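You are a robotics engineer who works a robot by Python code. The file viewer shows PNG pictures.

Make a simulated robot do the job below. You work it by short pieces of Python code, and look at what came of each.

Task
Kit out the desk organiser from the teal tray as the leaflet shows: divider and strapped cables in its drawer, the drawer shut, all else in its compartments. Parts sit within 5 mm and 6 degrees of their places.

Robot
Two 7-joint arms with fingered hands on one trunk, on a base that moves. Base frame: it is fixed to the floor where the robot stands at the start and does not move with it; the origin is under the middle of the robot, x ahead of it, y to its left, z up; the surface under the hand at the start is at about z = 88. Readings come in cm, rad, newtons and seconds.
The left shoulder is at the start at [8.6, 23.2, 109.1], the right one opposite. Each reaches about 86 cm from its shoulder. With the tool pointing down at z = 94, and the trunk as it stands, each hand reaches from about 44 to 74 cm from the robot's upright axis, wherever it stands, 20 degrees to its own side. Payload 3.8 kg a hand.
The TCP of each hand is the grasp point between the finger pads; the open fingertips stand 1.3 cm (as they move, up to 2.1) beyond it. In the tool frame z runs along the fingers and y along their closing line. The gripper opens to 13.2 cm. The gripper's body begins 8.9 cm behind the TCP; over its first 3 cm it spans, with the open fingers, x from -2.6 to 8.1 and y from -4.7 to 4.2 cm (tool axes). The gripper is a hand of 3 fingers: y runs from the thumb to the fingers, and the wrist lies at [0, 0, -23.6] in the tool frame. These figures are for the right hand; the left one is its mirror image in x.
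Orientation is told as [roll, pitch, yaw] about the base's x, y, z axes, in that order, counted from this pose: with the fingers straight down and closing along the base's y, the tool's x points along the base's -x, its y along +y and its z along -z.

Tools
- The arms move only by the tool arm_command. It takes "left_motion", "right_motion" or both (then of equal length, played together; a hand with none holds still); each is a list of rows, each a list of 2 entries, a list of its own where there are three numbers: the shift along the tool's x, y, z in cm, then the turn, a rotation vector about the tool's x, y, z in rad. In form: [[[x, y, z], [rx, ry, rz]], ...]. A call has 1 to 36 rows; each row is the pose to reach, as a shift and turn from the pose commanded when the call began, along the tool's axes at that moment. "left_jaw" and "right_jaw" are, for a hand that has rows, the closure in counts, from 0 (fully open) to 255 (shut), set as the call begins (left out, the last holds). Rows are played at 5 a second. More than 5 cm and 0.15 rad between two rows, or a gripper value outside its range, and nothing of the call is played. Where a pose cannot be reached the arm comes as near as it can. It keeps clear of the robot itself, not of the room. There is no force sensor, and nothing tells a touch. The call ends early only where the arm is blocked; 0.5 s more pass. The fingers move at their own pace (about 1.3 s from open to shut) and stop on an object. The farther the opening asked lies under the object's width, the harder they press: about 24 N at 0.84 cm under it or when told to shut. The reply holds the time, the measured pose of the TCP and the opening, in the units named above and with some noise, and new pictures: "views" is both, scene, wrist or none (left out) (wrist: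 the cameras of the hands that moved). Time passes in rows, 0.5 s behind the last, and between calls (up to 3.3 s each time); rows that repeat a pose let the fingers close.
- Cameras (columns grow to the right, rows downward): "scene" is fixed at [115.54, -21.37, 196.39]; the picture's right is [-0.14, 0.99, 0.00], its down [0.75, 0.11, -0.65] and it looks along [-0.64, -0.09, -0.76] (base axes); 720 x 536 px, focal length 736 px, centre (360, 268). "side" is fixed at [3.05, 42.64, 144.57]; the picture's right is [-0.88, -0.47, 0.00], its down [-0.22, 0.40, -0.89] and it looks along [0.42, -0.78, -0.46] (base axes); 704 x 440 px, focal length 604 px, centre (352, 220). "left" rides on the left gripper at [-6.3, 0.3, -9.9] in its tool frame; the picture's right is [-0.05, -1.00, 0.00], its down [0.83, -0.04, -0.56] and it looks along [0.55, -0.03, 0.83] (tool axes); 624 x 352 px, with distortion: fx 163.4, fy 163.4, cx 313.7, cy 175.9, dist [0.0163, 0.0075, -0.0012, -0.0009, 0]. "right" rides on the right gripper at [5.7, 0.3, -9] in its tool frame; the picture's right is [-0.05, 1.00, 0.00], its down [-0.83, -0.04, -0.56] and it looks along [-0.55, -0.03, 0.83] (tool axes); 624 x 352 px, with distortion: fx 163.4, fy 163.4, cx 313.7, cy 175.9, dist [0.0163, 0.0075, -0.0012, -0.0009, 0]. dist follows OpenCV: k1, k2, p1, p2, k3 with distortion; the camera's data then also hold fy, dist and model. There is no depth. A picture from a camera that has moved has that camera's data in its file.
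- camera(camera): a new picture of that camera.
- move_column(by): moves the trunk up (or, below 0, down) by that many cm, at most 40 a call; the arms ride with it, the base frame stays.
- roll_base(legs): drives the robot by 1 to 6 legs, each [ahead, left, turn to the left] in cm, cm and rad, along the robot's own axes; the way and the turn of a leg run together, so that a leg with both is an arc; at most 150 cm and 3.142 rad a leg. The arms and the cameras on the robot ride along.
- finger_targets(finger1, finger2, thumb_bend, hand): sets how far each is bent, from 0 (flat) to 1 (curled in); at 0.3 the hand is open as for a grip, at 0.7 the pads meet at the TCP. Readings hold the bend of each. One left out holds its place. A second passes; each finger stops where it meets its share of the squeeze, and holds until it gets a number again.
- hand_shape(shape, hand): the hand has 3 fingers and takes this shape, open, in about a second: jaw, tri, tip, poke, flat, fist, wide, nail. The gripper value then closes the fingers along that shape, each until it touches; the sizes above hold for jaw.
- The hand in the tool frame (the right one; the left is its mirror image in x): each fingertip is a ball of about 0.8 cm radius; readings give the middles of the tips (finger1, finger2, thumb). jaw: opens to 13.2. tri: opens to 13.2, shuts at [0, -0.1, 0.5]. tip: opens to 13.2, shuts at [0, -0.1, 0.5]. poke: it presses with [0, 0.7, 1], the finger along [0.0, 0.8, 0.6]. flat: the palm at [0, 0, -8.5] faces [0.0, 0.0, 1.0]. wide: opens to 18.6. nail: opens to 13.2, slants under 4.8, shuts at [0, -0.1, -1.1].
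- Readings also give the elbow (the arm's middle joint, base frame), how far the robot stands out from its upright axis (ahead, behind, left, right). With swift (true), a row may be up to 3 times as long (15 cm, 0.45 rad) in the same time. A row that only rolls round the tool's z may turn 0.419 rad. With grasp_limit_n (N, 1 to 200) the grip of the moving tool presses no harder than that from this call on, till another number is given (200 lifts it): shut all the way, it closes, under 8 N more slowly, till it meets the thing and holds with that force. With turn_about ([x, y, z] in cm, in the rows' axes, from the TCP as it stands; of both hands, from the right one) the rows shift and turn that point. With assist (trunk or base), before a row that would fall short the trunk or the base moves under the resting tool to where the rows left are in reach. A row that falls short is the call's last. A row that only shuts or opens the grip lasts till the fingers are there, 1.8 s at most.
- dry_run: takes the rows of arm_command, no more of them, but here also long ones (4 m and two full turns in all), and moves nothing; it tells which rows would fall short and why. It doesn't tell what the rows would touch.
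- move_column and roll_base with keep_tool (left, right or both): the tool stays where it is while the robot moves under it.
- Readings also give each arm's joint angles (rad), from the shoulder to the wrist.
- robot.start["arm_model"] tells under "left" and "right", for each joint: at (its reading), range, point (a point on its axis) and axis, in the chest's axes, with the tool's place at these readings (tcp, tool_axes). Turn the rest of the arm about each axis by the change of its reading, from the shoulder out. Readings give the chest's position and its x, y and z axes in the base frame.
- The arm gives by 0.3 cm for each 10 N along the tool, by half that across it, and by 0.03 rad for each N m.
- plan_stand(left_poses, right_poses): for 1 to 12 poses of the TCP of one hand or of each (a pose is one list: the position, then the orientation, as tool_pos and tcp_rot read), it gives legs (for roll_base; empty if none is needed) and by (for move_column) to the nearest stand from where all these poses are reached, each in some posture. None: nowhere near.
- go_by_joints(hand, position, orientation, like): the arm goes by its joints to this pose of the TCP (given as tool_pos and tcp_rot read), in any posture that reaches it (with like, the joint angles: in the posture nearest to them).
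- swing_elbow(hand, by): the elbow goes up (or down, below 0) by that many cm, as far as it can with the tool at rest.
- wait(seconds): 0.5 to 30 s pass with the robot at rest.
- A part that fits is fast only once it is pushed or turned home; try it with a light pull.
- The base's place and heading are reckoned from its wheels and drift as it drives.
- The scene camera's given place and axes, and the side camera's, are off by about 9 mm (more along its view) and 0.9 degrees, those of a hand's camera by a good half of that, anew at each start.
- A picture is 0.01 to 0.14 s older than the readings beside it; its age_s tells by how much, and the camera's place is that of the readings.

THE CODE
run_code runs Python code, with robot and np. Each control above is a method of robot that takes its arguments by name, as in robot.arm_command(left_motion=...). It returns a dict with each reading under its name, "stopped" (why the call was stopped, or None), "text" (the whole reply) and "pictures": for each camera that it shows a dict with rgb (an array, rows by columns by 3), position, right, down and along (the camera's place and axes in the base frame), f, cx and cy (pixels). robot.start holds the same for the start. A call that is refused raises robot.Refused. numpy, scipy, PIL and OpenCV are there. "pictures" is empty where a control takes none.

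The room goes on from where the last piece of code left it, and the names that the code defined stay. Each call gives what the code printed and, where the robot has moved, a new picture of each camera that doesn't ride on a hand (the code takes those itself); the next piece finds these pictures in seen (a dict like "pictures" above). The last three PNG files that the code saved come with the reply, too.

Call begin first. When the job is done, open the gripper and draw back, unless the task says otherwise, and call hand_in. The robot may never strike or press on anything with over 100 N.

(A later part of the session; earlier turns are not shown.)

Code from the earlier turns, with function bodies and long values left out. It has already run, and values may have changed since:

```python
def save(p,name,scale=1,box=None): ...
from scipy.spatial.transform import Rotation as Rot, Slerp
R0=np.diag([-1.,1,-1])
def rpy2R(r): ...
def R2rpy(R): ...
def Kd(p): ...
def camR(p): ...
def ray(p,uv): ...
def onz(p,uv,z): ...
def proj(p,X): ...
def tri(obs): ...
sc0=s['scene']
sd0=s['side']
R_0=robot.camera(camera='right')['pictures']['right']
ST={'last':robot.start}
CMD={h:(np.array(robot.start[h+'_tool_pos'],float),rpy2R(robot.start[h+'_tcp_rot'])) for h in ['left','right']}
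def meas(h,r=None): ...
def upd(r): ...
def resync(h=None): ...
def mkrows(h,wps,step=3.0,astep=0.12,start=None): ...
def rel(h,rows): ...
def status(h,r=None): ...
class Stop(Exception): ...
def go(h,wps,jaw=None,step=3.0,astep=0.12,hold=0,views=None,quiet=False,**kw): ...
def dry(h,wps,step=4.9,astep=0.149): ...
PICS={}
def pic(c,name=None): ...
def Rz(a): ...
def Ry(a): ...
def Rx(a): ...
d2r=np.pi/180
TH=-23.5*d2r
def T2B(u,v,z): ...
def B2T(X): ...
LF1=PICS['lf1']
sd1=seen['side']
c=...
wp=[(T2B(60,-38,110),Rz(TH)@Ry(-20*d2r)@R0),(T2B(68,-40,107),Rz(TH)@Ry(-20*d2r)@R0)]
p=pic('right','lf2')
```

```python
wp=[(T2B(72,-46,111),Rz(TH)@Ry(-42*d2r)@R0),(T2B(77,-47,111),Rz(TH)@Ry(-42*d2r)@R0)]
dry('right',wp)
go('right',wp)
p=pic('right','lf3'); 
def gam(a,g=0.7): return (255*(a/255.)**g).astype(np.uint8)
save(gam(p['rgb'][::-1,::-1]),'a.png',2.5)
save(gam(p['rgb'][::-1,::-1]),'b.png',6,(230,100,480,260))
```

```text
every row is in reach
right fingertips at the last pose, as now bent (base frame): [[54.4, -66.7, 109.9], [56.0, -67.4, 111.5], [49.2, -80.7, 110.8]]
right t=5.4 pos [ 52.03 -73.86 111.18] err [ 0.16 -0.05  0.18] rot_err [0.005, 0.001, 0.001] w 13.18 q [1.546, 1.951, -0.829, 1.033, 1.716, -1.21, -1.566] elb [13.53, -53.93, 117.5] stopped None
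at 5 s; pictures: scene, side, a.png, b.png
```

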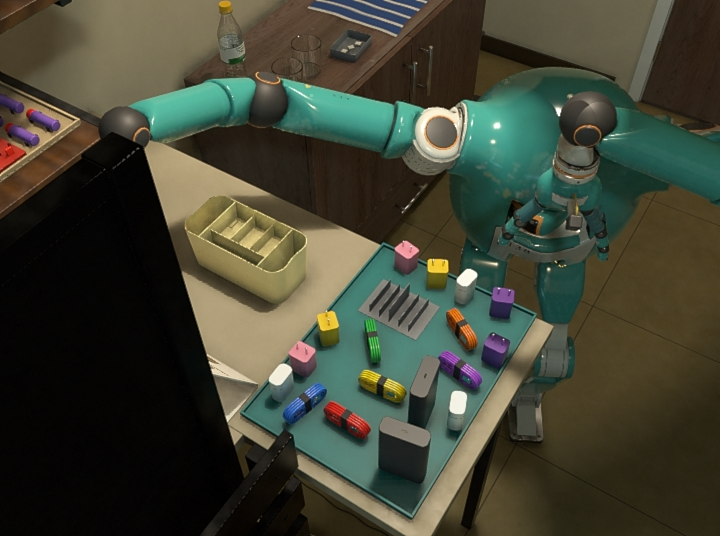

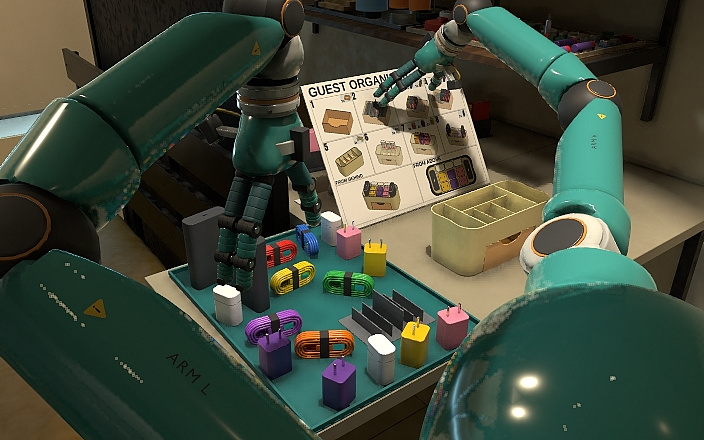

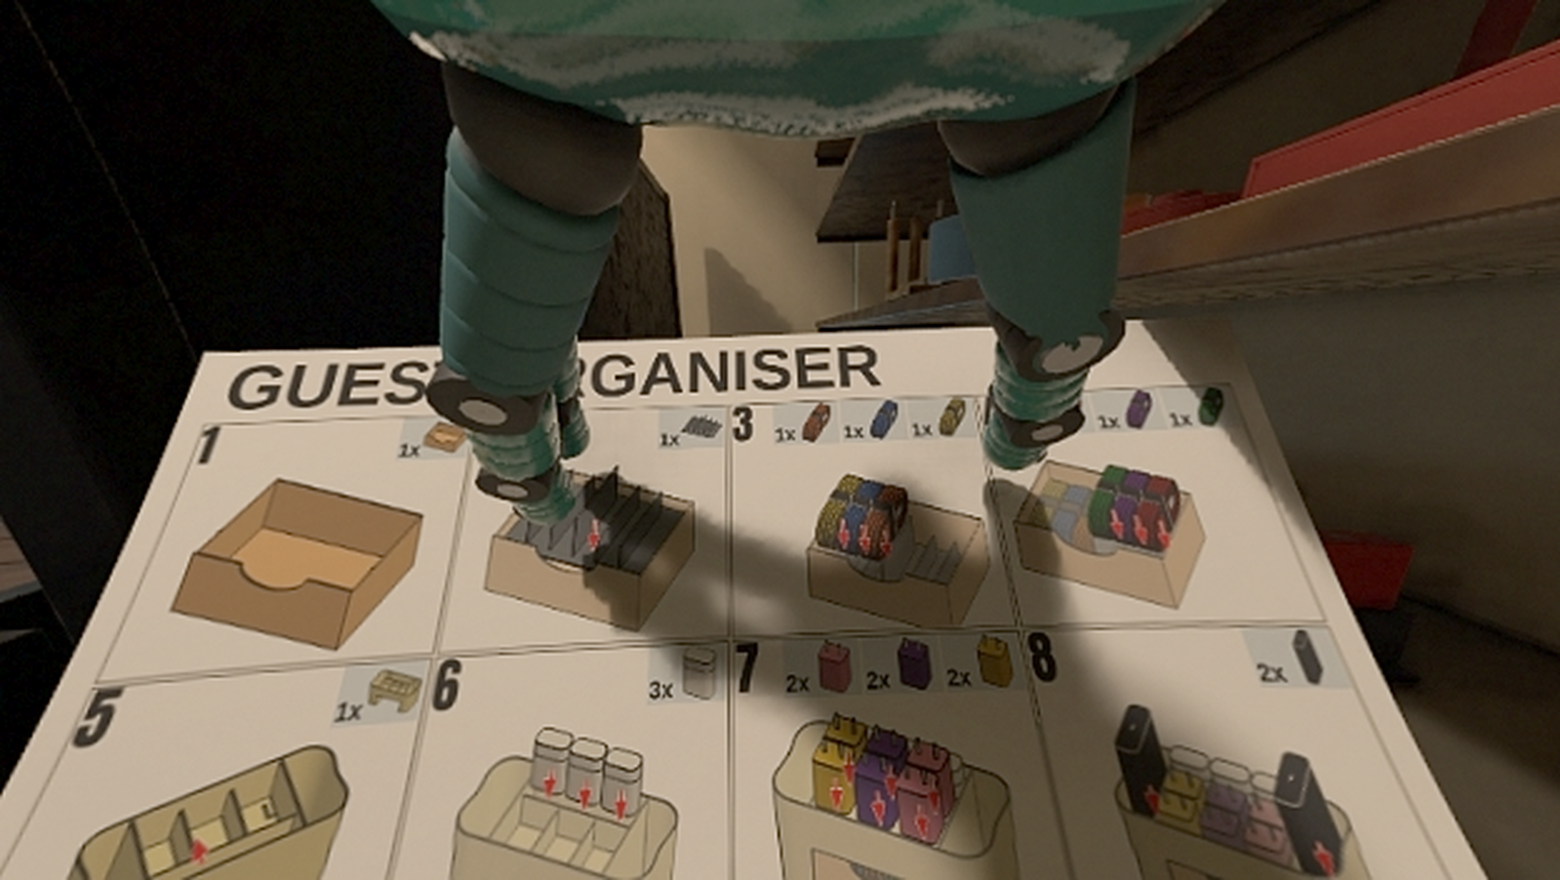

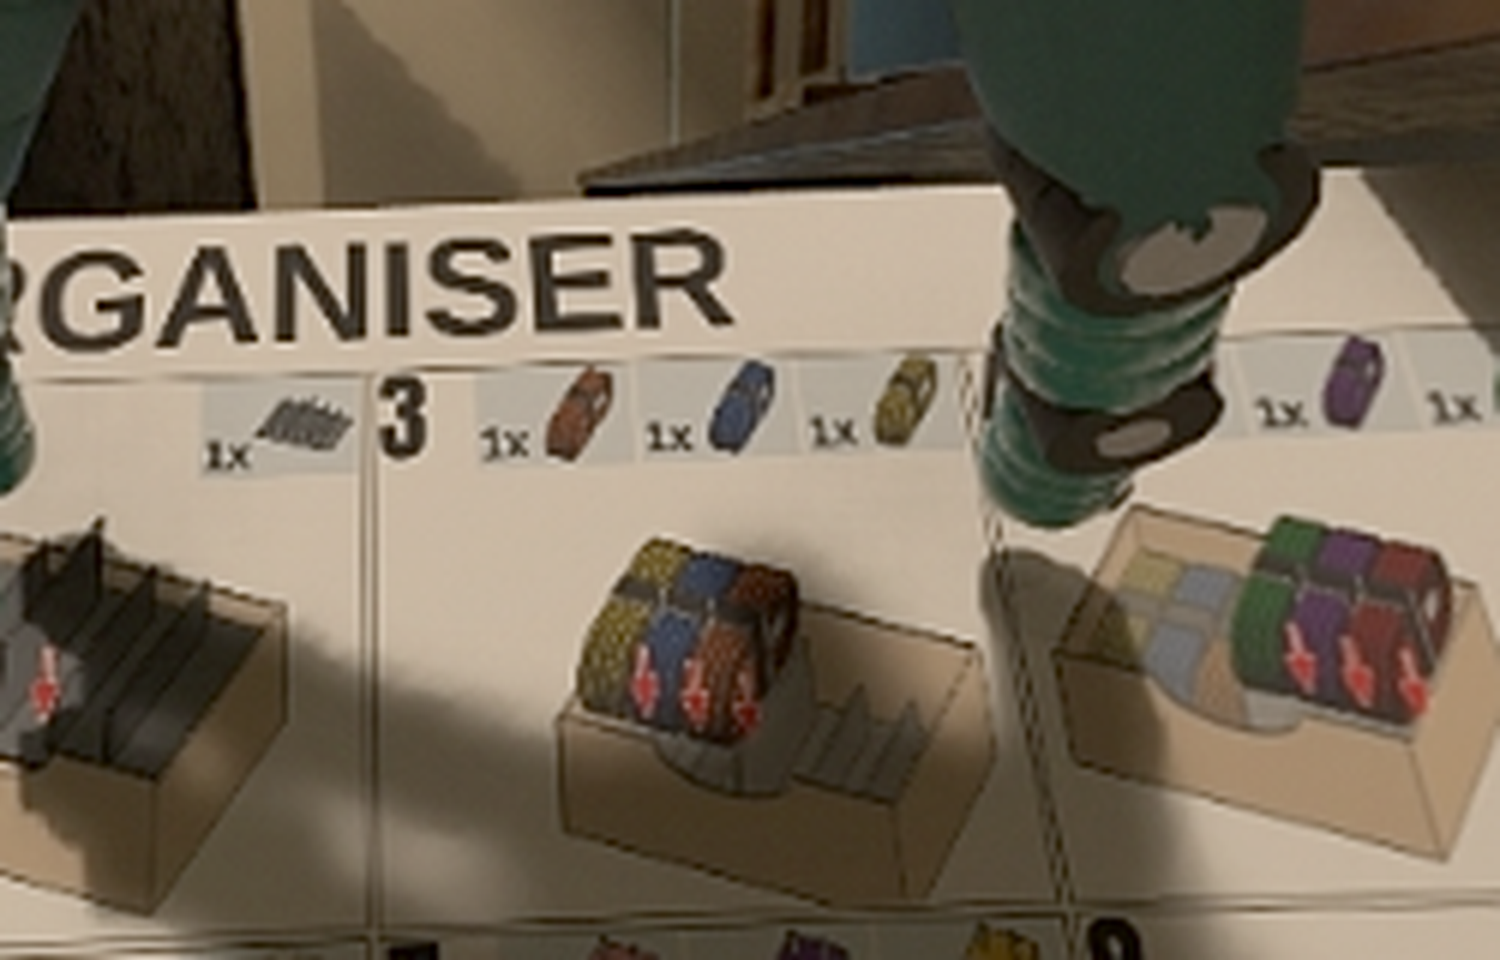

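```python
wp=[(T2B(70,-46,109),Rz(TH)@Ry(-25*d2r)@R0),(T2B(70,-47,101),Rz(TH)@Ry(-8*d2r)@R0)]
dry('right',wp)
go('right',wp)
p=pic('right','lf4'); 
save(gam(p['rgb'][::-1,::-1]),'a.png',2.5)
wp=[(T2B(70,-32,101.5),Rz(TH)@Ry(-8*d2r)@R0)]
go('right',wp)
p=pic('right','lf5'); 
save(gam(p['rgb'][::-1,::-1]),'b.png',2.5)
```

```text
every row is in reach
right fingertips at the last pose, as now bent (base frame): [[47.4, -63.7, 100.4], [49.6, -64.7, 100.8], [42.6, -77.9, 100.7]]
right t=7.0 pos [ 45.6  -71.01 100.79] err [ 0.15  0.   -0.21] rot_err [0.001, 0.002, 0.0] w 13.18 q [1.587, 1.726, -0.782, 0.763, 1.518, -1.777, -1.677] elb [19.6, -53.09, 114.56] stopped None
right t=8.5 pos [ 51.45 -57.19 101.67] err [0.02 0.07 0.17] rot_err [-0.004, 0.003, -0.001] w 13.18 q [1.639, 1.698, -0.806, 1.227, 1.595, -1.796, -1.175] elb [20.62, -53.04, 114.45] stopped None
at 9 s; pictures: scene, side, a.png, b.png
```

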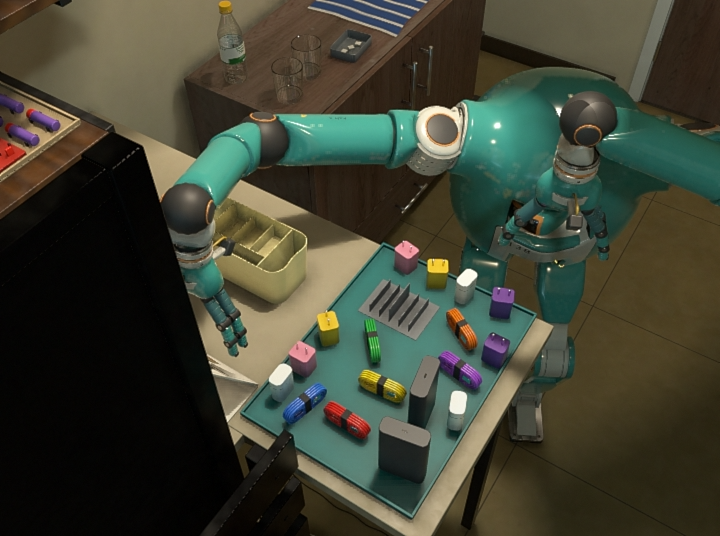

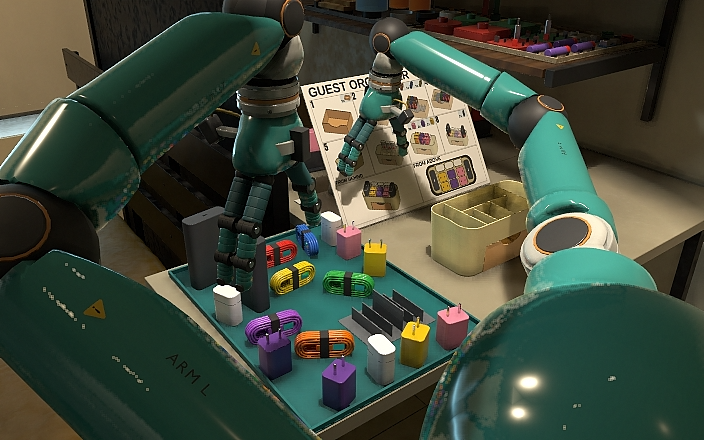

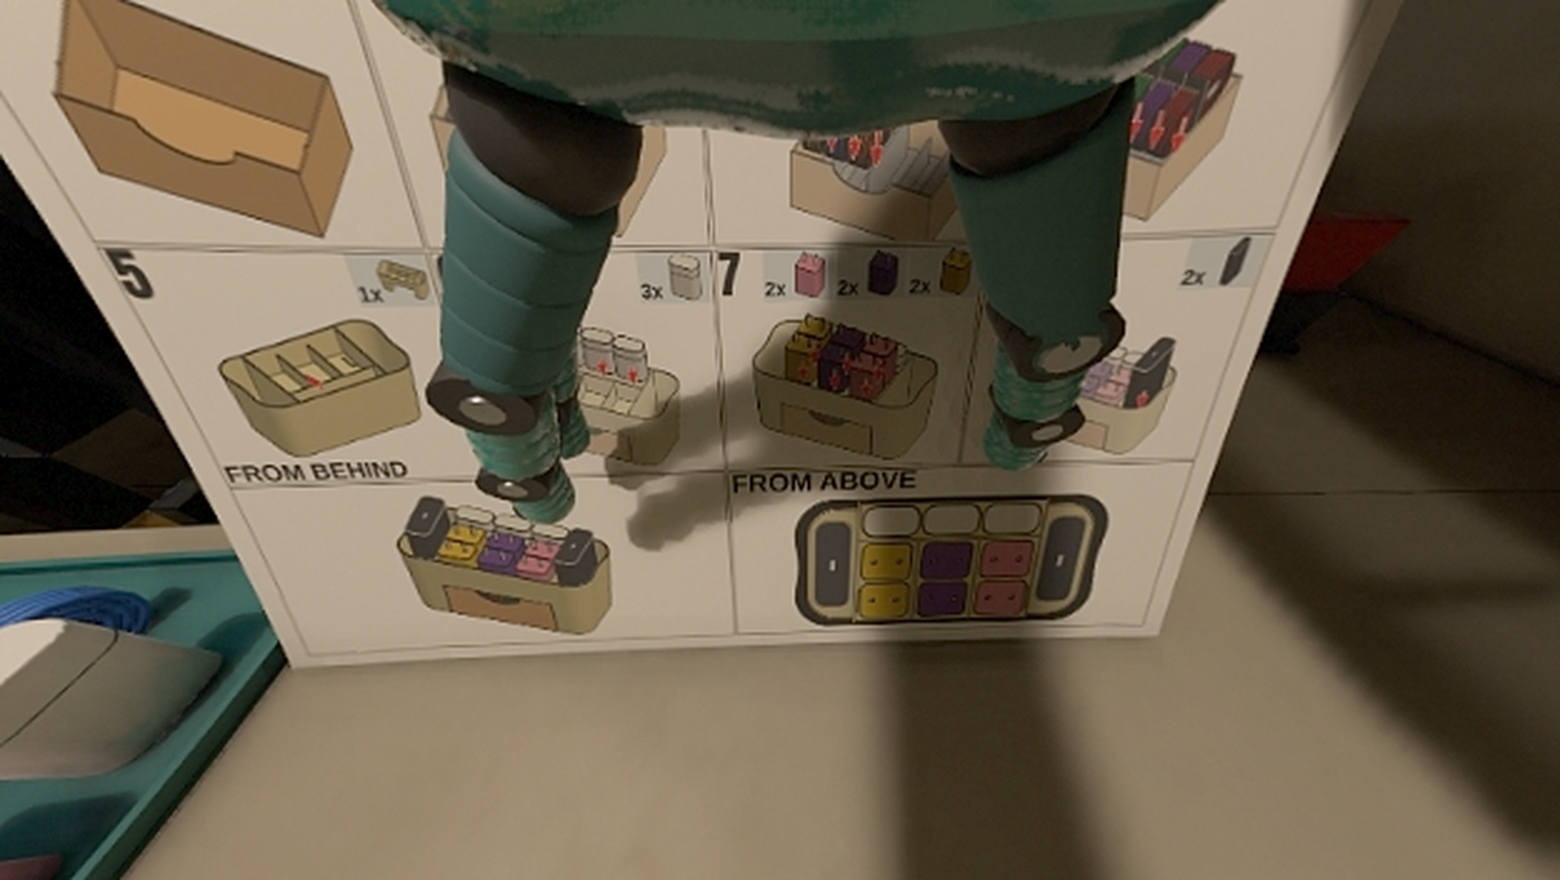

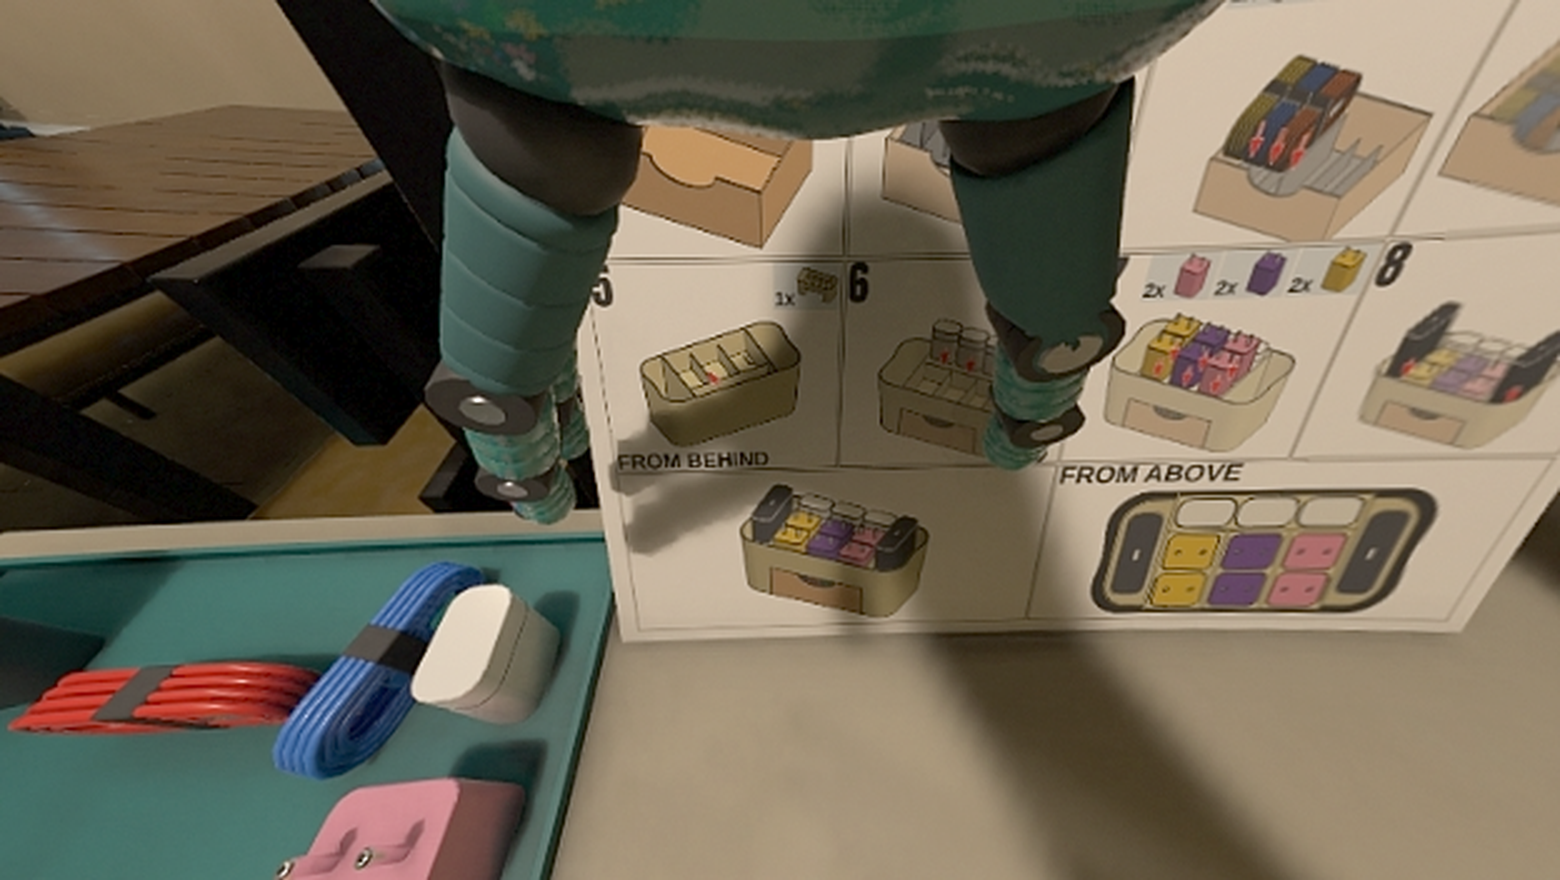

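```python
go('right',[(T2B(62,-34,108),Rz(TH)@Ry(-8*d2r)@R0),(T2B(50,-38,112),Rz(TH)@R0)])
r=robot.camera(camera='right'); print(r.keys())
wp=[([42,25,113],R0),([48,32,92],Ry(-60*d2r)@R0)]
dry('left',wp)
go('left',wp)
```

```text
right t=10.8 pos [ 30.87 -54.66 112.23] err [0.17 0.13 0.23] rot_err [-0.001, -0.001, -0.001] w 13.18 q [1.452, 2.306, -0.672, 1.588, 2.108, -1.95, -1.189] elb [3.92, -51.34, 123.52] stopped None
dict_keys(['stopped', 'text', 'taken', 'pictures'])
left hand would fall short: row 12, 13, 14 (row 12: joint 4 at its end (1 is at the shoulder); short by 1.5 cm and 0.07 rad; the last pose is in reach with the trunk moved by 5.0 cm; with assist the robot looks for a place from which the rows are in reach)
left fingertips at the last pose, as now bent (base frame): [[49.1, 39.4, 92.8], [47.9, 39.4, 90.7], [48.4, 24.5, 91.8]]
clock: 16.3
left_tool_pos: [46.27, 29.92, 97.81]
left_tcp_rot: [0.006, -0.758, -0.006]
left_gripper_width: 13.17
left_shape: jaw
left_bend: [0.3, 0.3, 0.3]
left_fingertips: [[-1.28, 7.36, 0.52], [1.2, 7.34, 0.44], [0.03, -7.54, 0.32]]
left_joint angles: [0.759, 2.283, -0.194, 2.512, -1.895, 0.778, -0.183]
left_elbow: [10.16, 49.25, 126.47]
left hand out of reach, approached as far as the arm can: row 17 (row 17: joint 4 at its end (1 is at the shoulder); short by 1.3 cm and 0.052 rad)
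right_tool_pos: [30.82, -54.82, 112.22]
right_tcp_rot: [-0.001, 0.001, -0.411]
right_gripper_width: 13.18
right_shape: jaw
right_bend: [0.3, 0.3, 0.3]
right_fingertips: [[1.19, 7.45, 0.52], [-1.18, 7.38, 0.47], [0.04, -7.56, 0.36]]
right_joint angles: [1.452, 2.304, -0.674, 1.587, 2.107, -1.95, -1.189]
right_elbow: [3.82, -51.26, 123.44]
left joints allow a turn about the tool's z of: [2.967, -3.142]
trunk travel left (down, up): [-37.5, 10.7]
robot x, y, heading: [-0.06, -0.12, -0.005]
stands out: [48.7, 28.0, 57.1, 63.0]
chest position: [4.13, 0.01, 107.36]
chest axes: [[0.8926, 0.0, -0.4508], [0.0001, 1.0, 0.0002], [0.4508, -0.0002, 0.8926]]
left t=16.3 pos [46.27 29.92 97.81] err [-1.73 -2.08  5.81] rot_err [0.005, 0.289, -0.001] w 13.17 q [0.759, 2.283, -0.194, 2.512, -1.895, 0.778, -0.183] elb [10.16, 49.25, 126.47] stopped None
Traceback (most recent call last):
  File "code8", line 6, in <module>
    go('left',wp)
    ~~^^^^^^^^^^^
  File "code3", line 46, in go
    print(r['text']); print(status(h)); resync(h); raise Stop('stopped')
                                                   ^^^^^^^^^^^^^^^^^^^^^
Stop: stopped
at 16 s; pictures: scene, side
```

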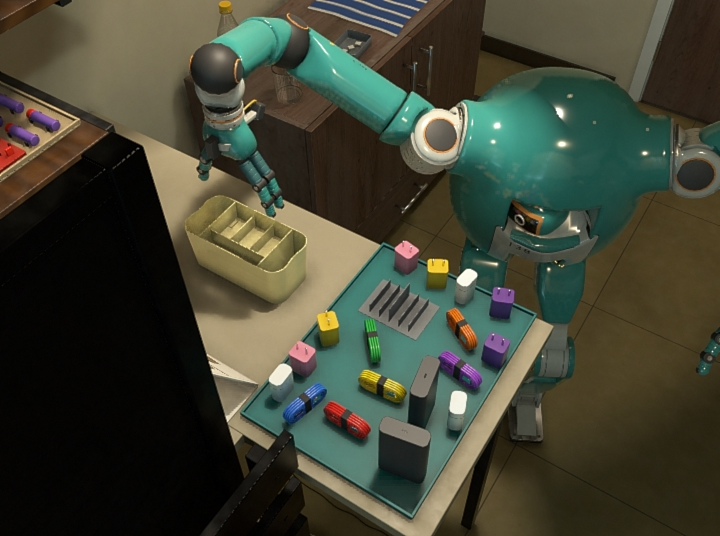

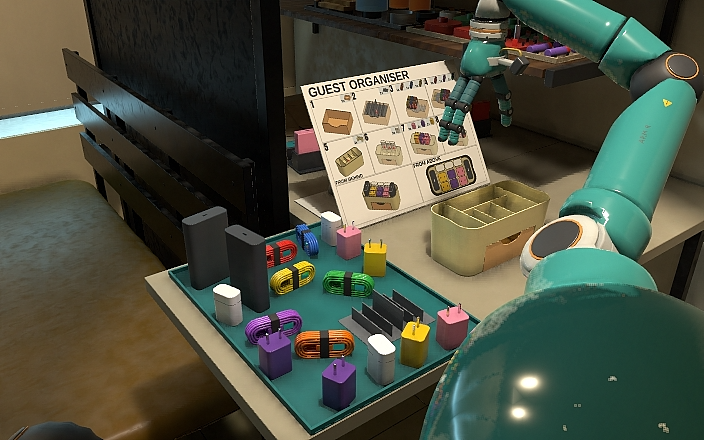

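```python
def dry(h,wps,step=4.9,astep=0.149,verbose=True):
    rows=mkrows(h,wps,step,astep)
    if len(rows)>36: rows=mkrows(h,wps,100,1.0)
    r=robot.dry_run(**{h+'_motion':rel(h,rows)})
    ok=r['text'].startswith('every row is in reach')
    if verbose and not ok: print(r['text'].split('\n')[0])
    return ok
def G(wps,h='right',**kw):
    if not dry(h,wps): raise Stop('dry run failed')
    return go(h,wps,**kw)
def O(yaw=0,tilt=0,roll=0): return Rz(TH+yaw*d2r)@Ry(-tilt*d2r)@Rx(roll*d2r)@R0
def snap(name,c='right'):
    r=upd(robot.wait(seconds=0.5))
    p=pic(c,name); return p
def show(p,name,scale=2.5,g=0.75): save(gam(p['rgb'][::-1,::-1],g),name,scale)
G([(T2B(48,-39,106),O(0,-15))]); show(snap('o1'),'a.png')
G([(T2B(38,-39,104),O(0,0))]); show(snap('o2'),'b.png')
if dry('right',[(T2B(35,-39,96),O(0,10))]):
    G([(T2B(35,-39,96),O(0,10))]); show(snap('o3'),'c.png')
```

```text
right t=17.3 pos [ 28.48 -54.75 106.14] err [0.01 0.16 0.14] rot_err [-0.002, 0.0, -0.0] w 13.18 q [1.286, 2.299, -0.801, 1.599, 2.201, -1.93, -1.262] elb [5.1, -51.44, 124.22] stopped None
right hand would fall short: row 3 (row 3: joint 2, 6 at its end (1 is at the shoulder); short by 1.1 cm and 0.035 rad; another posture of the arm reaches the last pose; with assist the robot looks for a place from which the rows are in reach)
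Traceback (most recent call last):
  File "code9", line 18, in <module>
    G([(T2B(38,-39,104),O(0,0))]); show(snap('o2'),'b.png')
    ~^^^^^^^^^^^^^^^^^^^^^^^^^^^^
  File "code9", line 10, in G
    if not dry(h,wps): raise Stop('dry run failed')
                       ^^^^^^^^^^^^^^^^^^^^^^^^^^^^
Stop: dry run failed
at 18 s; pictures: scene, side, a.png
```

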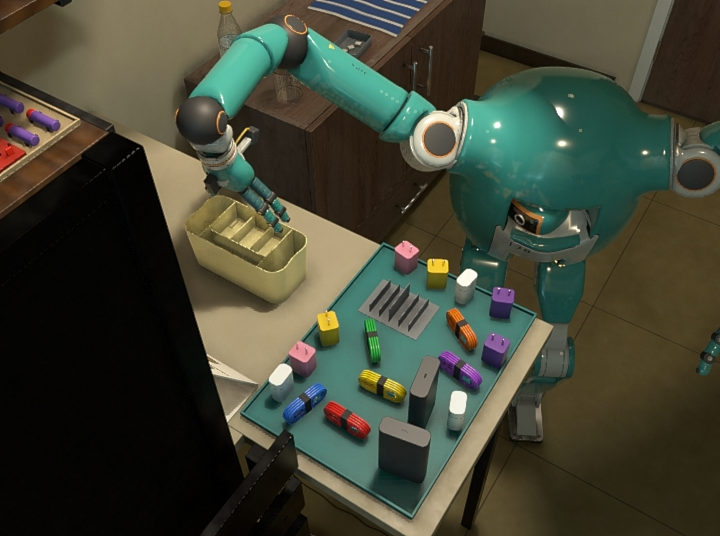

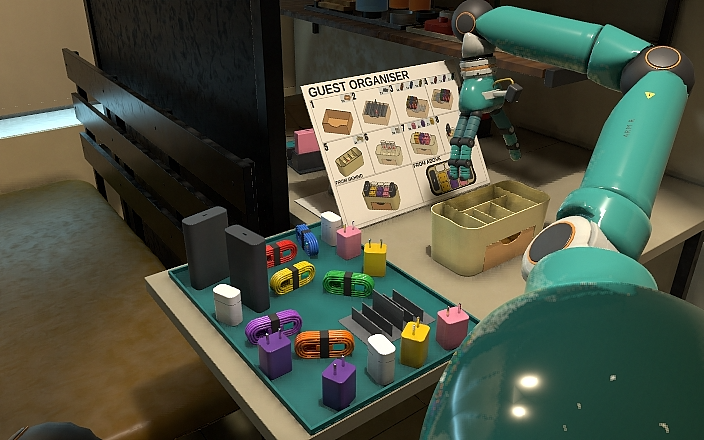

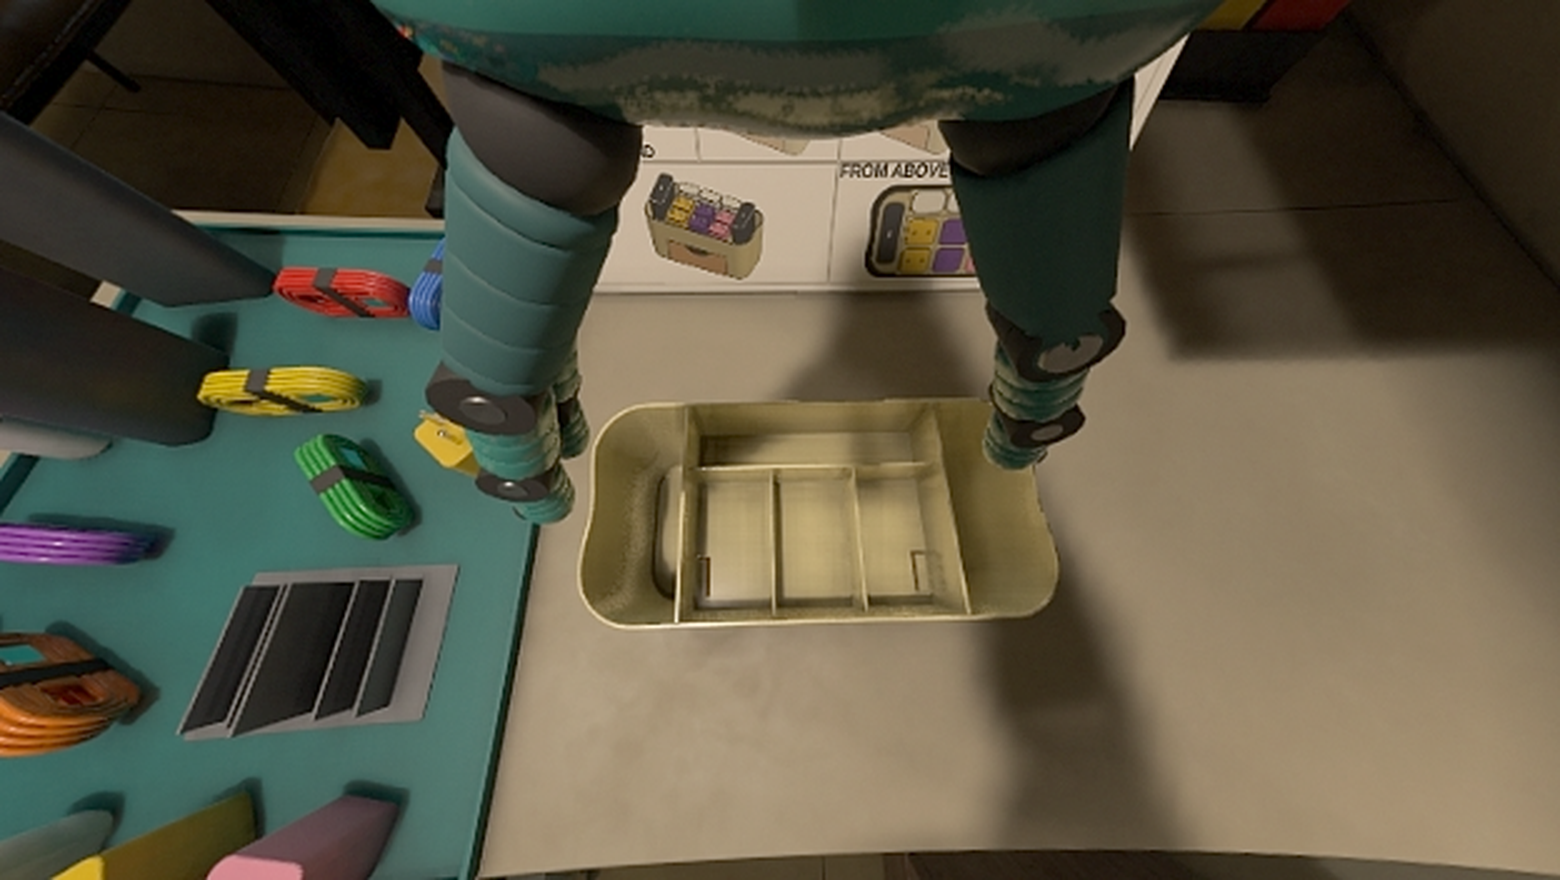

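```python
r=upd(robot.move_column(by=10)); print(r['text']); resync()
AM=robot.start['arm_model']
def fk(h,q,full=False):
    m=AM[h]; R=np.eye(3); t=np.zeros(3); pts=[];axs=[]
    for i in range(7):
        a=np.array(m['axis'][i]);a=a/np.linalg.norm(a); p=np.array(m['point'][i])
        pts.append(R@p+t); axs.append(R@a)
        th=q[i]-m['at'][i]
        Kx=np.array([[0,-a[2],a[1]],[a[2],0,-a[0]],[-a[1],a[0],0]])
        Ri=np.eye(3)+np.sin(th)*Kx+(1-np.cos(th))*Kx@Kx
        t=t+R@(p-Ri@p); R=R@Ri
    P=R@np.array(m['tcp'])+t; Rt=R@np.array(m['tool_axes']).T
    return (P,Rt,np.array(pts),np.array(axs)) if full else (P,Rt)
def chest(r=None):
    r=r or ST['last']; return np.array(r['chest position'],float),np.array(r['chest axes'],float).T
cp,cR=chest()
P,Rt,pts,_=fk('right',ST['last']['right_joint angles'],True)
print(cp+cR@P, meas('right')[0], Rot.from_matrix(cR@Rt@meas('right')[1].T).as_rotvec())
print(pts@cR.T+cp)
```

```text
clock: 19.5
left_tool_pos: [46.58, 29.91, 107.72]
left_tcp_rot: [0.005, -0.752, 0.0]
left_gripper_width: 13.17
left_shape: jaw
left_bend: [0.3, 0.3, 0.3]
left_fingertips: [[-1.28, 7.36, 0.52], [1.2, 7.34, 0.44], [0.03, -7.54, 0.32]]
left_joint angles: [-0.232, 2.351, 0.37, 2.281, -1.943, 0.667, -0.145]
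left_elbow: [9.95, 46.41, 139.02]
right_tool_pos: [28.73, -54.88, 115.97]
right_tcp_rot: [0.006, 0.265, -0.409]
right_gripper_width: 13.18
right_shape: jaw
right_bend: [0.3, 0.3, 0.3]
right_fingertips: [[1.19, 7.45, 0.52], [-1.18, 7.38, 0.47], [0.04, -7.56, 0.36]]
right_joint angles: [0.147, 2.039, 0.122, 1.388, 2.114, -1.993, -1.199]
right_elbow: [5.49, -52.79, 132.44]
trunk travel left (down, up): [-47.5, 0.7]
robot x, y, heading: [-0.05, -0.12, -0.005]
stands out: [49.0, 28.0, 54.5, 63.2]
chest position: [-1.01, -0.15, 117.86]
chest axes: [[0.9884, 0.0001, -0.1521], [0.0, 1.0, 0.0007], [0.1521, -0.0007, 0.9884]]
[ 28.85 -55.05 115.9 ] [ 28.73 -54.88 115.97] [-0. -0.  0.]
[[  0.97 -17.54 117.54]
 [  1.26 -24.44 117.52]
 [  1.69 -33.08 121.84]
 [  5.62 -52.94 132.22]
 [ 14.56 -56.23 135.16]
 [ 34.44 -57.58 138.73]
 [ 33.13 -56.99 133.42]]
at 20 s; pictures: scene, side
```

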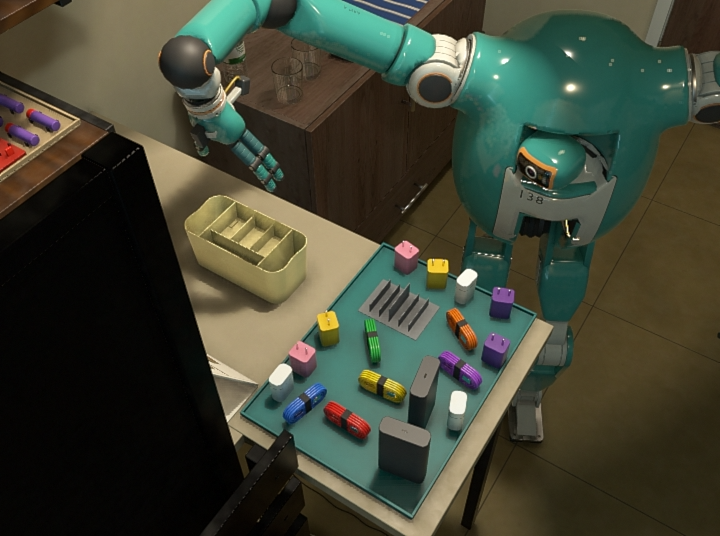

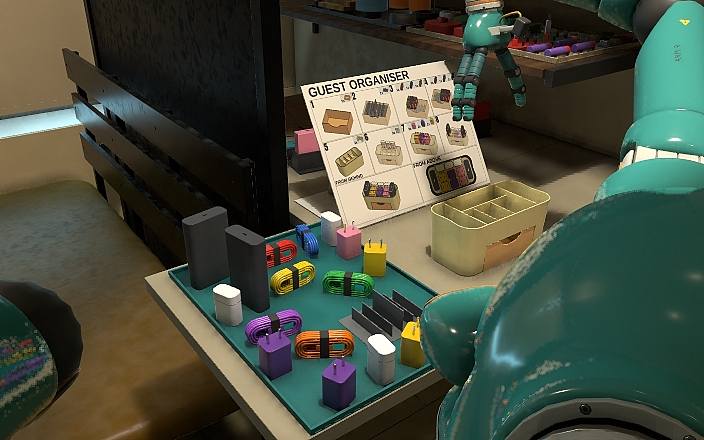

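```python
def ik(h,p,R,q0,cp=None,cR=None,margin=0.03,it=60):
    if cp is None: cp,cR=chest()
    pt=cR.T@(np.array(p)-cp); Rt=cR.T@R
    rg=np.array(AM[h]['range']); lo=rg[:,0]+margin; hi=rg[:,1]-margin
    q=np.clip(np.array(q0,float),lo,hi)
    for k in range(it):
        P,Rc,pts,axs=fk(h,q,True)
        e=np.r_[(pt-P)/30,Rot.from_matrix(Rt@Rc.T).as_rotvec()]
        if np.linalg.norm(e)<1e-3: return q,True
        J=np.vstack([np.cross(axs,P-pts).T/30,axs.T])
        free=np.ones(7,bool)
        for _ in range(3):
            Jf=J*free
            dq=Jf.T@np.linalg.solve(Jf@Jf.T+1e-3*np.eye(6),e)
            bad=((q<=lo+1e-9)&(dq<0))|((q>=hi-1e-9)&(dq>0))
            if not (bad&free).any(): break
            free&=~bad
        m=np.abs(dq).max()
        if m>0.3: dq*=0.3/m
        q=np.clip(q+dq,lo,hi)
    return q,False
q0=[0.5,1.6,0.0,1.6,1.7,-1.6,-1.0]
for z in [92,104]:
  print('z',z)
  for u in range(72,28,-6):
    line=''
    for v in range(12,-56,-6):
        q,ok=ik('right',T2B(u,v,z),O(0),q0)
        line+= f' {q[3]:4.1f}/{q[5]:4.1f}/{q[6]:4.1f}' if ok else '       ---     '
    print(u,line)
print(list(range(12,-56,-6)))
```

```text
z 92
72        ---            ---            ---       0.5/-1.6/-1.1  0.7/-1.7/-1.1  0.8/-1.7/-1.2  0.8/-1.7/-1.3  0.7/-1.7/-1.4  0.5/-1.6/-1.6       ---            ---            ---     
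66        ---       0.7/-1.7/-0.8  1.0/-1.7/-0.7  1.1/-1.7/-0.8  1.2/-1.7/-0.8  1.2/-1.7/-0.9  1.2/-1.7/-1.0  1.2/-1.7/-1.1  1.1/-1.7/-1.3  0.9/-1.6/-1.5  0.7/-1.6/-1.7       ---     
60   1.0/-1.7/-0.5  1.2/-1.8/-0.5  1.4/-1.8/-0.5  1.5/-1.8/-0.5  1.5/-1.7/-0.6  1.6/-1.7/-0.7  1.6/-1.7/-0.8  1.5/-1.6/-1.0  1.4/-1.6/-1.1  1.3/-1.6/-1.3  1.1/-1.6/-1.5  0.9/-1.6/-1.7
54   1.3/-1.8/-0.3  1.5/-1.8/-0.3  1.6/-1.8/-0.3  1.7/-1.8/-0.3  1.8/-1.8/-0.4  1.8/-1.7/-0.5  1.8/-1.6/-0.7  1.8/-1.6/-0.8  1.7/-1.5/-1.0  1.6/-1.5/-1.2  1.4/-1.5/-1.4  1.2/-1.6/-1.6
48   1.6/-1.8/-0.1  1.7/-1.8/-0.1  1.9/-1.8/-0.1  2.0/-1.8/-0.2  2.1/-1.7/-0.3  2.1/-1.7/-0.4  2.1/-1.5/-0.5  2.0/-1.4/-0.7  1.9/-1.5/-0.9  1.8/-1.6/-1.1  1.7/-1.6/-1.3  1.5/-1.7/-1.5
42   1.8/-1.8/ 0.1  1.9/-1.9/ 0.1  2.1/-1.8/ 0.1  2.2/-1.8/ 0.0  2.3/-1.7/-0.1  2.3/-1.6/-0.2  2.3/-1.4/-0.4  2.2/-1.6/-0.6  2.1/-1.7/-0.9  2.0/-1.7/-1.1  1.9/-1.8/-1.3  1.7/-1.8/-1.5
36   1.9/-1.9/ 0.3  2.1/-1.9/ 0.3  2.3/-1.9/ 0.3  2.4/-1.8/ 0.2  2.5/-1.7/ 0.1       ---       2.5/-1.5/-0.3  2.4/-1.7/-0.6  2.3/-1.8/-0.8  2.2/-1.8/-1.1  2.1/-1.9/-1.3  1.9/-1.9/-1.5
30   2.0/-1.9/ 0.5  2.2/-1.9/ 0.6  2.4/-1.9/ 0.5       ---            ---            ---            ---            ---            ---       2.4/-1.9/-1.1  2.2/-1.9/-1.3  2.0/-1.9/-1.6
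z 104
72        ---            ---            ---       0.4/-1.8/-1.1  0.6/-1.9/-1.1  0.7/-1.9/-1.2  0.7/-1.9/-1.3  0.6/-1.8/-1.4  0.4/-1.8/-1.7       ---            ---            ---     
66        ---       0.7/-1.9/-0.8  0.9/-1.9/-0.7  1.1/-1.9/-0.8  1.2/-1.9/-0.8  1.2/-1.9/-0.9  1.2/-1.9/-1.0  1.2/-1.9/-1.1  1.1/-1.9/-1.3  0.9/-1.9/-1.5  0.6/-1.8/-1.7       ---     
60   0.9/-1.9/-0.5  1.2/-1.9/-0.5  1.3/-2.0/-0.5  1.4/-2.0/-0.5  1.5/-2.0/-0.6  1.5/-1.9/-0.7  1.5/-1.9/-0.8  1.5/-1.9/-1.0  1.4/-1.8/-1.1  1.3/-1.8/-1.3  1.1/-1.8/-1.5  0.8/-1.8/-1.7
54   1.3/-1.9/-0.2  1.5/-1.9/-0.2  1.6/-2.0/-0.3  1.7/-2.0/-0.3  1.8/-2.0/-0.4  1.8/-1.9/-0.5  1.8/-1.9/-0.7  1.7/-1.8/-0.8  1.6/-1.7/-1.0  1.5/-1.7/-1.2  1.4/-1.8/-1.4  1.2/-1.8/-1.6
48   1.5/-1.9/-0.0  1.7/-1.9/-0.0  1.8/-2.0/-0.0  2.0/-2.0/-0.1  2.0/-1.9/-0.2  2.0/-1.9/-0.4  2.0/-1.7/-0.5  2.0/-1.7/-0.7  1.9/-1.9/-0.9  1.8/-2.0/-1.1  1.6/-2.0/-1.3  1.4/-2.0/-1.5
42   1.7/-2.0/ 0.2  1.9/-2.0/ 0.2  2.1/-2.0/ 0.2  2.2/-2.0/ 0.1  2.2/-1.9/-0.0  2.3/-1.8/-0.2  2.2/-1.7/-0.5  2.2/-1.9/-0.6  2.1/-2.0/-0.8  2.0/-2.0/-1.0  1.8/-2.0/-1.2  1.7/-2.0/-1.5
36   1.9/-1.9/ 0.4  2.1/-1.9/ 0.4  2.2/-1.9/ 0.4  2.4/-1.9/ 0.3  2.4/-1.9/ 0.2  2.4/-1.3/-0.3  2.4/-1.8/-0.3  2.4/-2.0/-0.5  2.3/-2.0/-0.7  2.2/-2.0/-1.0  2.0/-2.0/-1.2  1.8/-2.0/-1.4
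30   2.0/-1.9/ 0.6  2.2/-1.9/ 0.7  2.4/-1.9/ 0.7       ---            ---            ---            ---            ---       2.5/-2.0/-0.7  2.3/-2.0/-1.0  2.2/-2.0/-1.2  2.0/-2.0/-1.5
[12, 6, 0, -6, -12, -18, -24, -30, -36, -42, -48, -54]
at 20 s; pictures: none, as the robot has not moved
```

```python
G([(T2B(42,-39,108),O(0,5)),(T2B(37,-39,104),O(0,5))]); show(snap('o2'),'a.png')
G([(T2B(35,-39,95),O(0,10))]); show(snap('o3'),'b.png')
```

```text
right t=22.0 pos [ 18.28 -50.69 103.82] err [-0.1  -0.17 -0.18] rot_err [-0.009, 0.002, 0.001] w 13.18 q [1.492, 2.56, -1.45, 2.321, 1.887, -1.33, -1.086] elb [-13.22, -48.8, 131.28] stopped None
right hand would fall short: row 1, 2 (row 1: joint 2 at its end (1 is at the shoulder); short by 3.3 cm and 0.035 rad; another posture of the arm reaches the last pose; with assist the robot looks for a place from which the rows are in reach)
Traceback (most recent call last):
  File "code12", line 3, in <module>
    G([(T2B(35,-39,95),O(0,10))]); show(snap('o3'),'b.png')
    ~^^^^^^^^^^^^^^^^^^^^^^^^^^^^
  File "code9", line 10, in G
    if not dry(h,wps): raise Stop('dry run failed')
                       ^^^^^^^^^^^^^^^^^^^^^^^^^^^^
Stop: dry run failed
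at 22 s; pictures: scene, side, a.png
```

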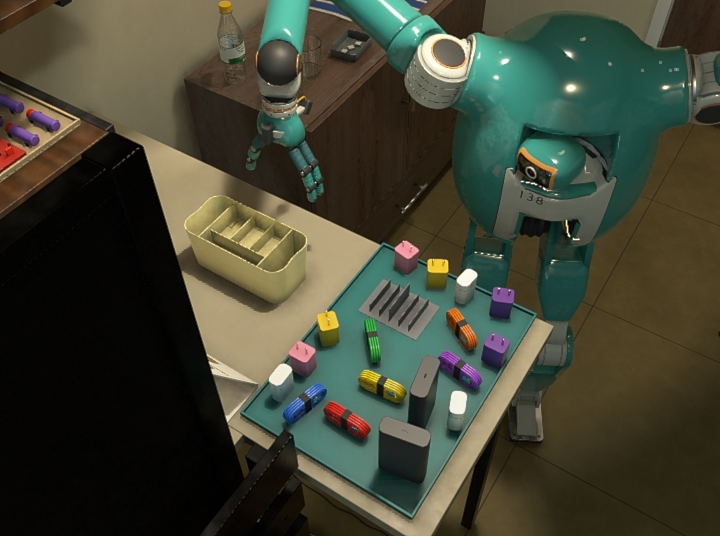

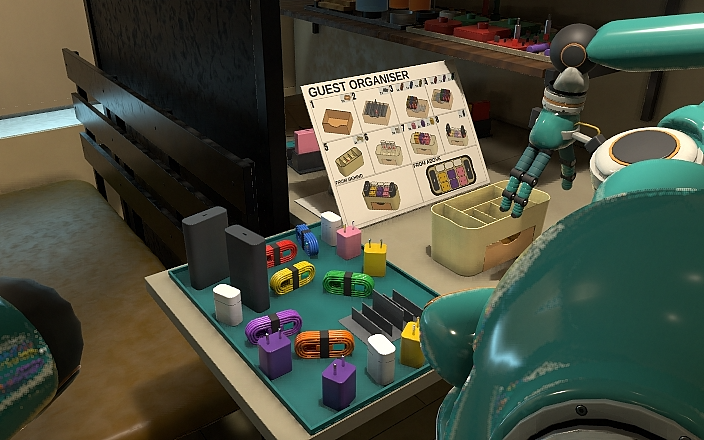

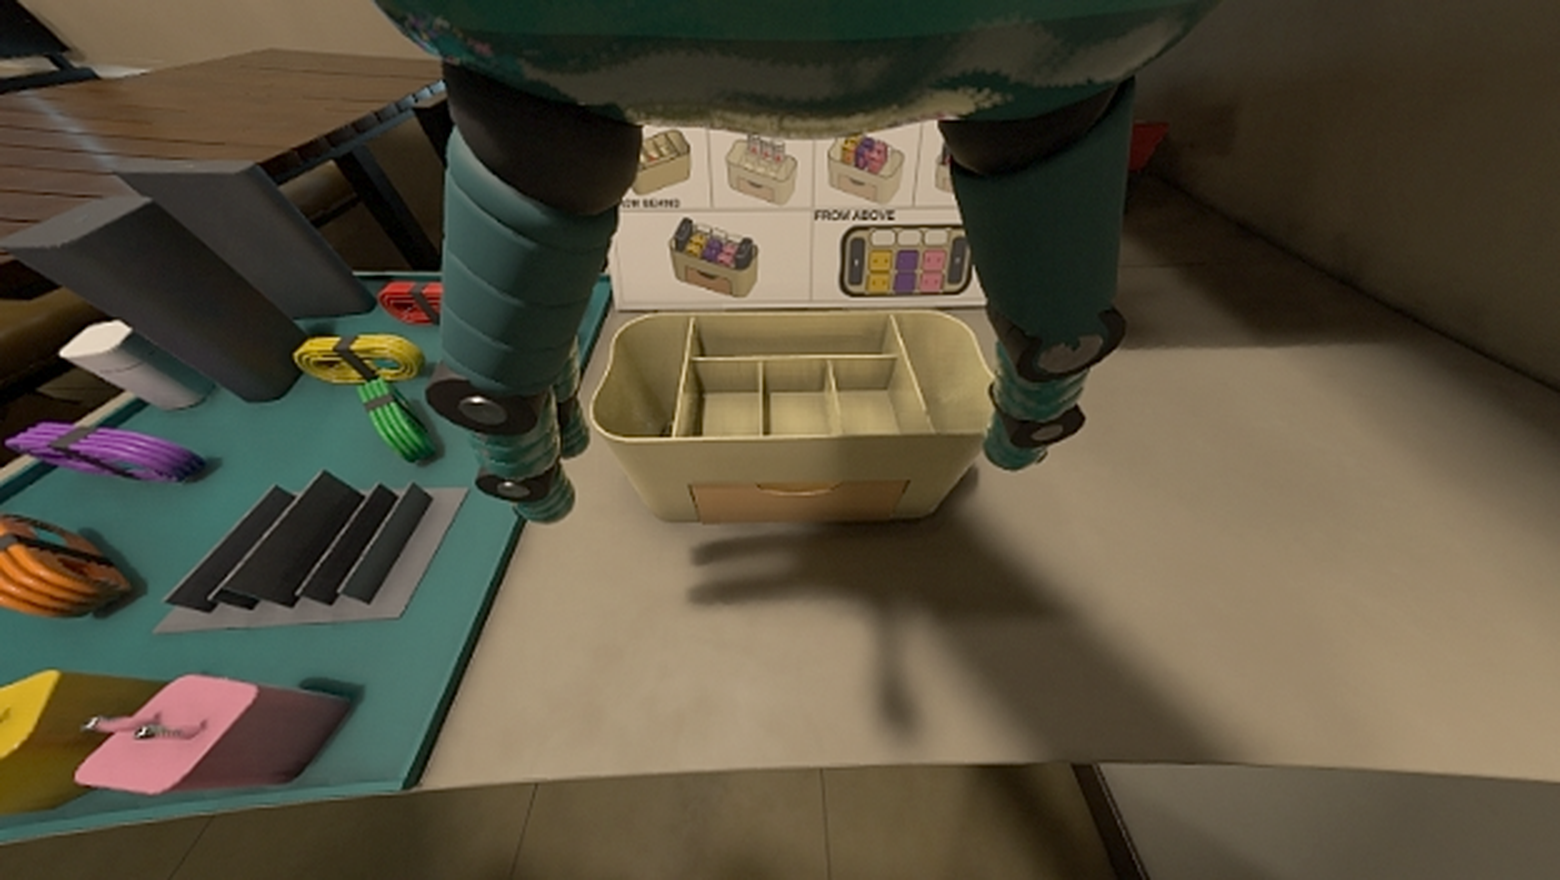

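```python
cp,cR=chest()
for q in [[0,0.3,0,1.3,0,0,0],[0.2,0.5,0,1.5,0,0,0],[0.3,0.5,-0.3,1.6,-1.0,0.3,0],[0.0,0.6,0,1.8,-1.5,0.3,0]]:
    P,Rt,pts,_=fk('left',q,True)
    print(q,'tcp',cp+cR@P,'rpy',R2rpy(cR@Rt),'elbow',cp+cR@pts[3],'wrist',cp+cR@pts[5])
o2=PICS['o2']
print('cab corner', tri([(sc0,(308,131)),(o2,(624-1098/2.5,352-765/2.5))]))
for z in [75,85,95]: print(z,B2T(onz(sc0,[(308,131),(440,10),(185,80),(235,80)],z)))
print(B2T(onz(sc0,[(365,240),(478,100),(480,50),(640,88)],0)))
```

```text
[0, 0.3, 0, 1.3, 0, 0, 0] tcp [46.44 38.91 62.54] rpy [ 1.14  0.3  -1.62] elbow [-1.04 33.84 86.62] wrist [24.89 37.04 72.06]
[0.2, 0.5, 0, 1.5, 0, 0, 0] tcp [59.41 39.48 85.16] rpy [ 1.54  0.5  -1.61] elbow [ 6.08 39.4  89.25] wrist [35.79 40.07 85.82]
[0.3, 0.5, -0.3, 1.6, -1.0, 0.3, 0] tcp [56.19 14.46 87.68] rpy [ 2.03  1.51 -1.77] elbow [ 9.25 38.31 89.38] wrist [37.6  29.04 87.07]
[0.0, 0.6, 0, 1.8, -1.5, 0.3, 0] tcp [51.13 31.41 86.57] rpy [-1.34  1.05  1.38] elbow [-0.38 42.52 90.77] wrist [29.41 40.33 89.29]
cab corner (array([ 13.  , -46.19, 112.55]), [array([-5.4, -4.3]), array([-3208.3,    97.9])])
75 [[  -6.63  -63.52   75.  ]
 [ -76.57  -61.62   75.  ]
 [  -7.13 -105.06   75.  ]
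 [ -14.38  -93.23   75.  ]]
85 [[  3.35 -56.11  85.  ]
 [-60.84 -54.36  85.  ]
 [  2.89 -94.23  85.  ]
 [ -3.77 -83.37  85.  ]]
95 [[ 13.33 -48.7   95.  ]
 [-45.1  -47.1   95.  ]
 [ 12.91 -83.39  95.  ]
 [  6.85 -73.51  95.  ]]
[[ -41.01  -66.74    0.  ]
 [-137.72  -67.83    0.  ]
 [-173.04  -83.69    0.  ]
 [-183.19  -10.33    0.  ]]
at 22 s; pictures: none, as the robot has not moved
```

```python
q=[-0.1,0.45,0,1.3,0,0,0]
P,Rt=fk('left',q); print(cp+cR@P)
try:
    r=upd(robot.go_by_joints(hand='left',position=(cp+cR@P).tolist(),orientation=R2rpy(cR@Rt).tolist(),like=q)); resync('left'); print(status('left'))
except robot.Refused as e: print('refused',e)
G([(T2B(45,-36,110),O(0,0)),([48,-30,112],O(23.5,10))])
```

```text
[40.83 47.3  61.24]
left t=27.1 pos [40.86 47.34 61.23] err [0. 0. 0.] rot_err [0.0, 0.0, 0.0] w 13.17 q [-0.099, 0.45, 0.0, 1.293, -0.127, 0.009, 0.129] elb [-4.01, 38.48, 88.74] stopped None
right t=30.6 pos [ 47.79 -29.96 111.99] err [-0.21  0.04 -0.01] rot_err [-0.006, 0.004, 0.004] w 13.18 q [1.682, 1.386, -1.096, 1.765, 1.737, -1.682, -0.787] elb [21.85, -48.6, 127.53] stopped None
at 31 s; pictures: scene, side
```

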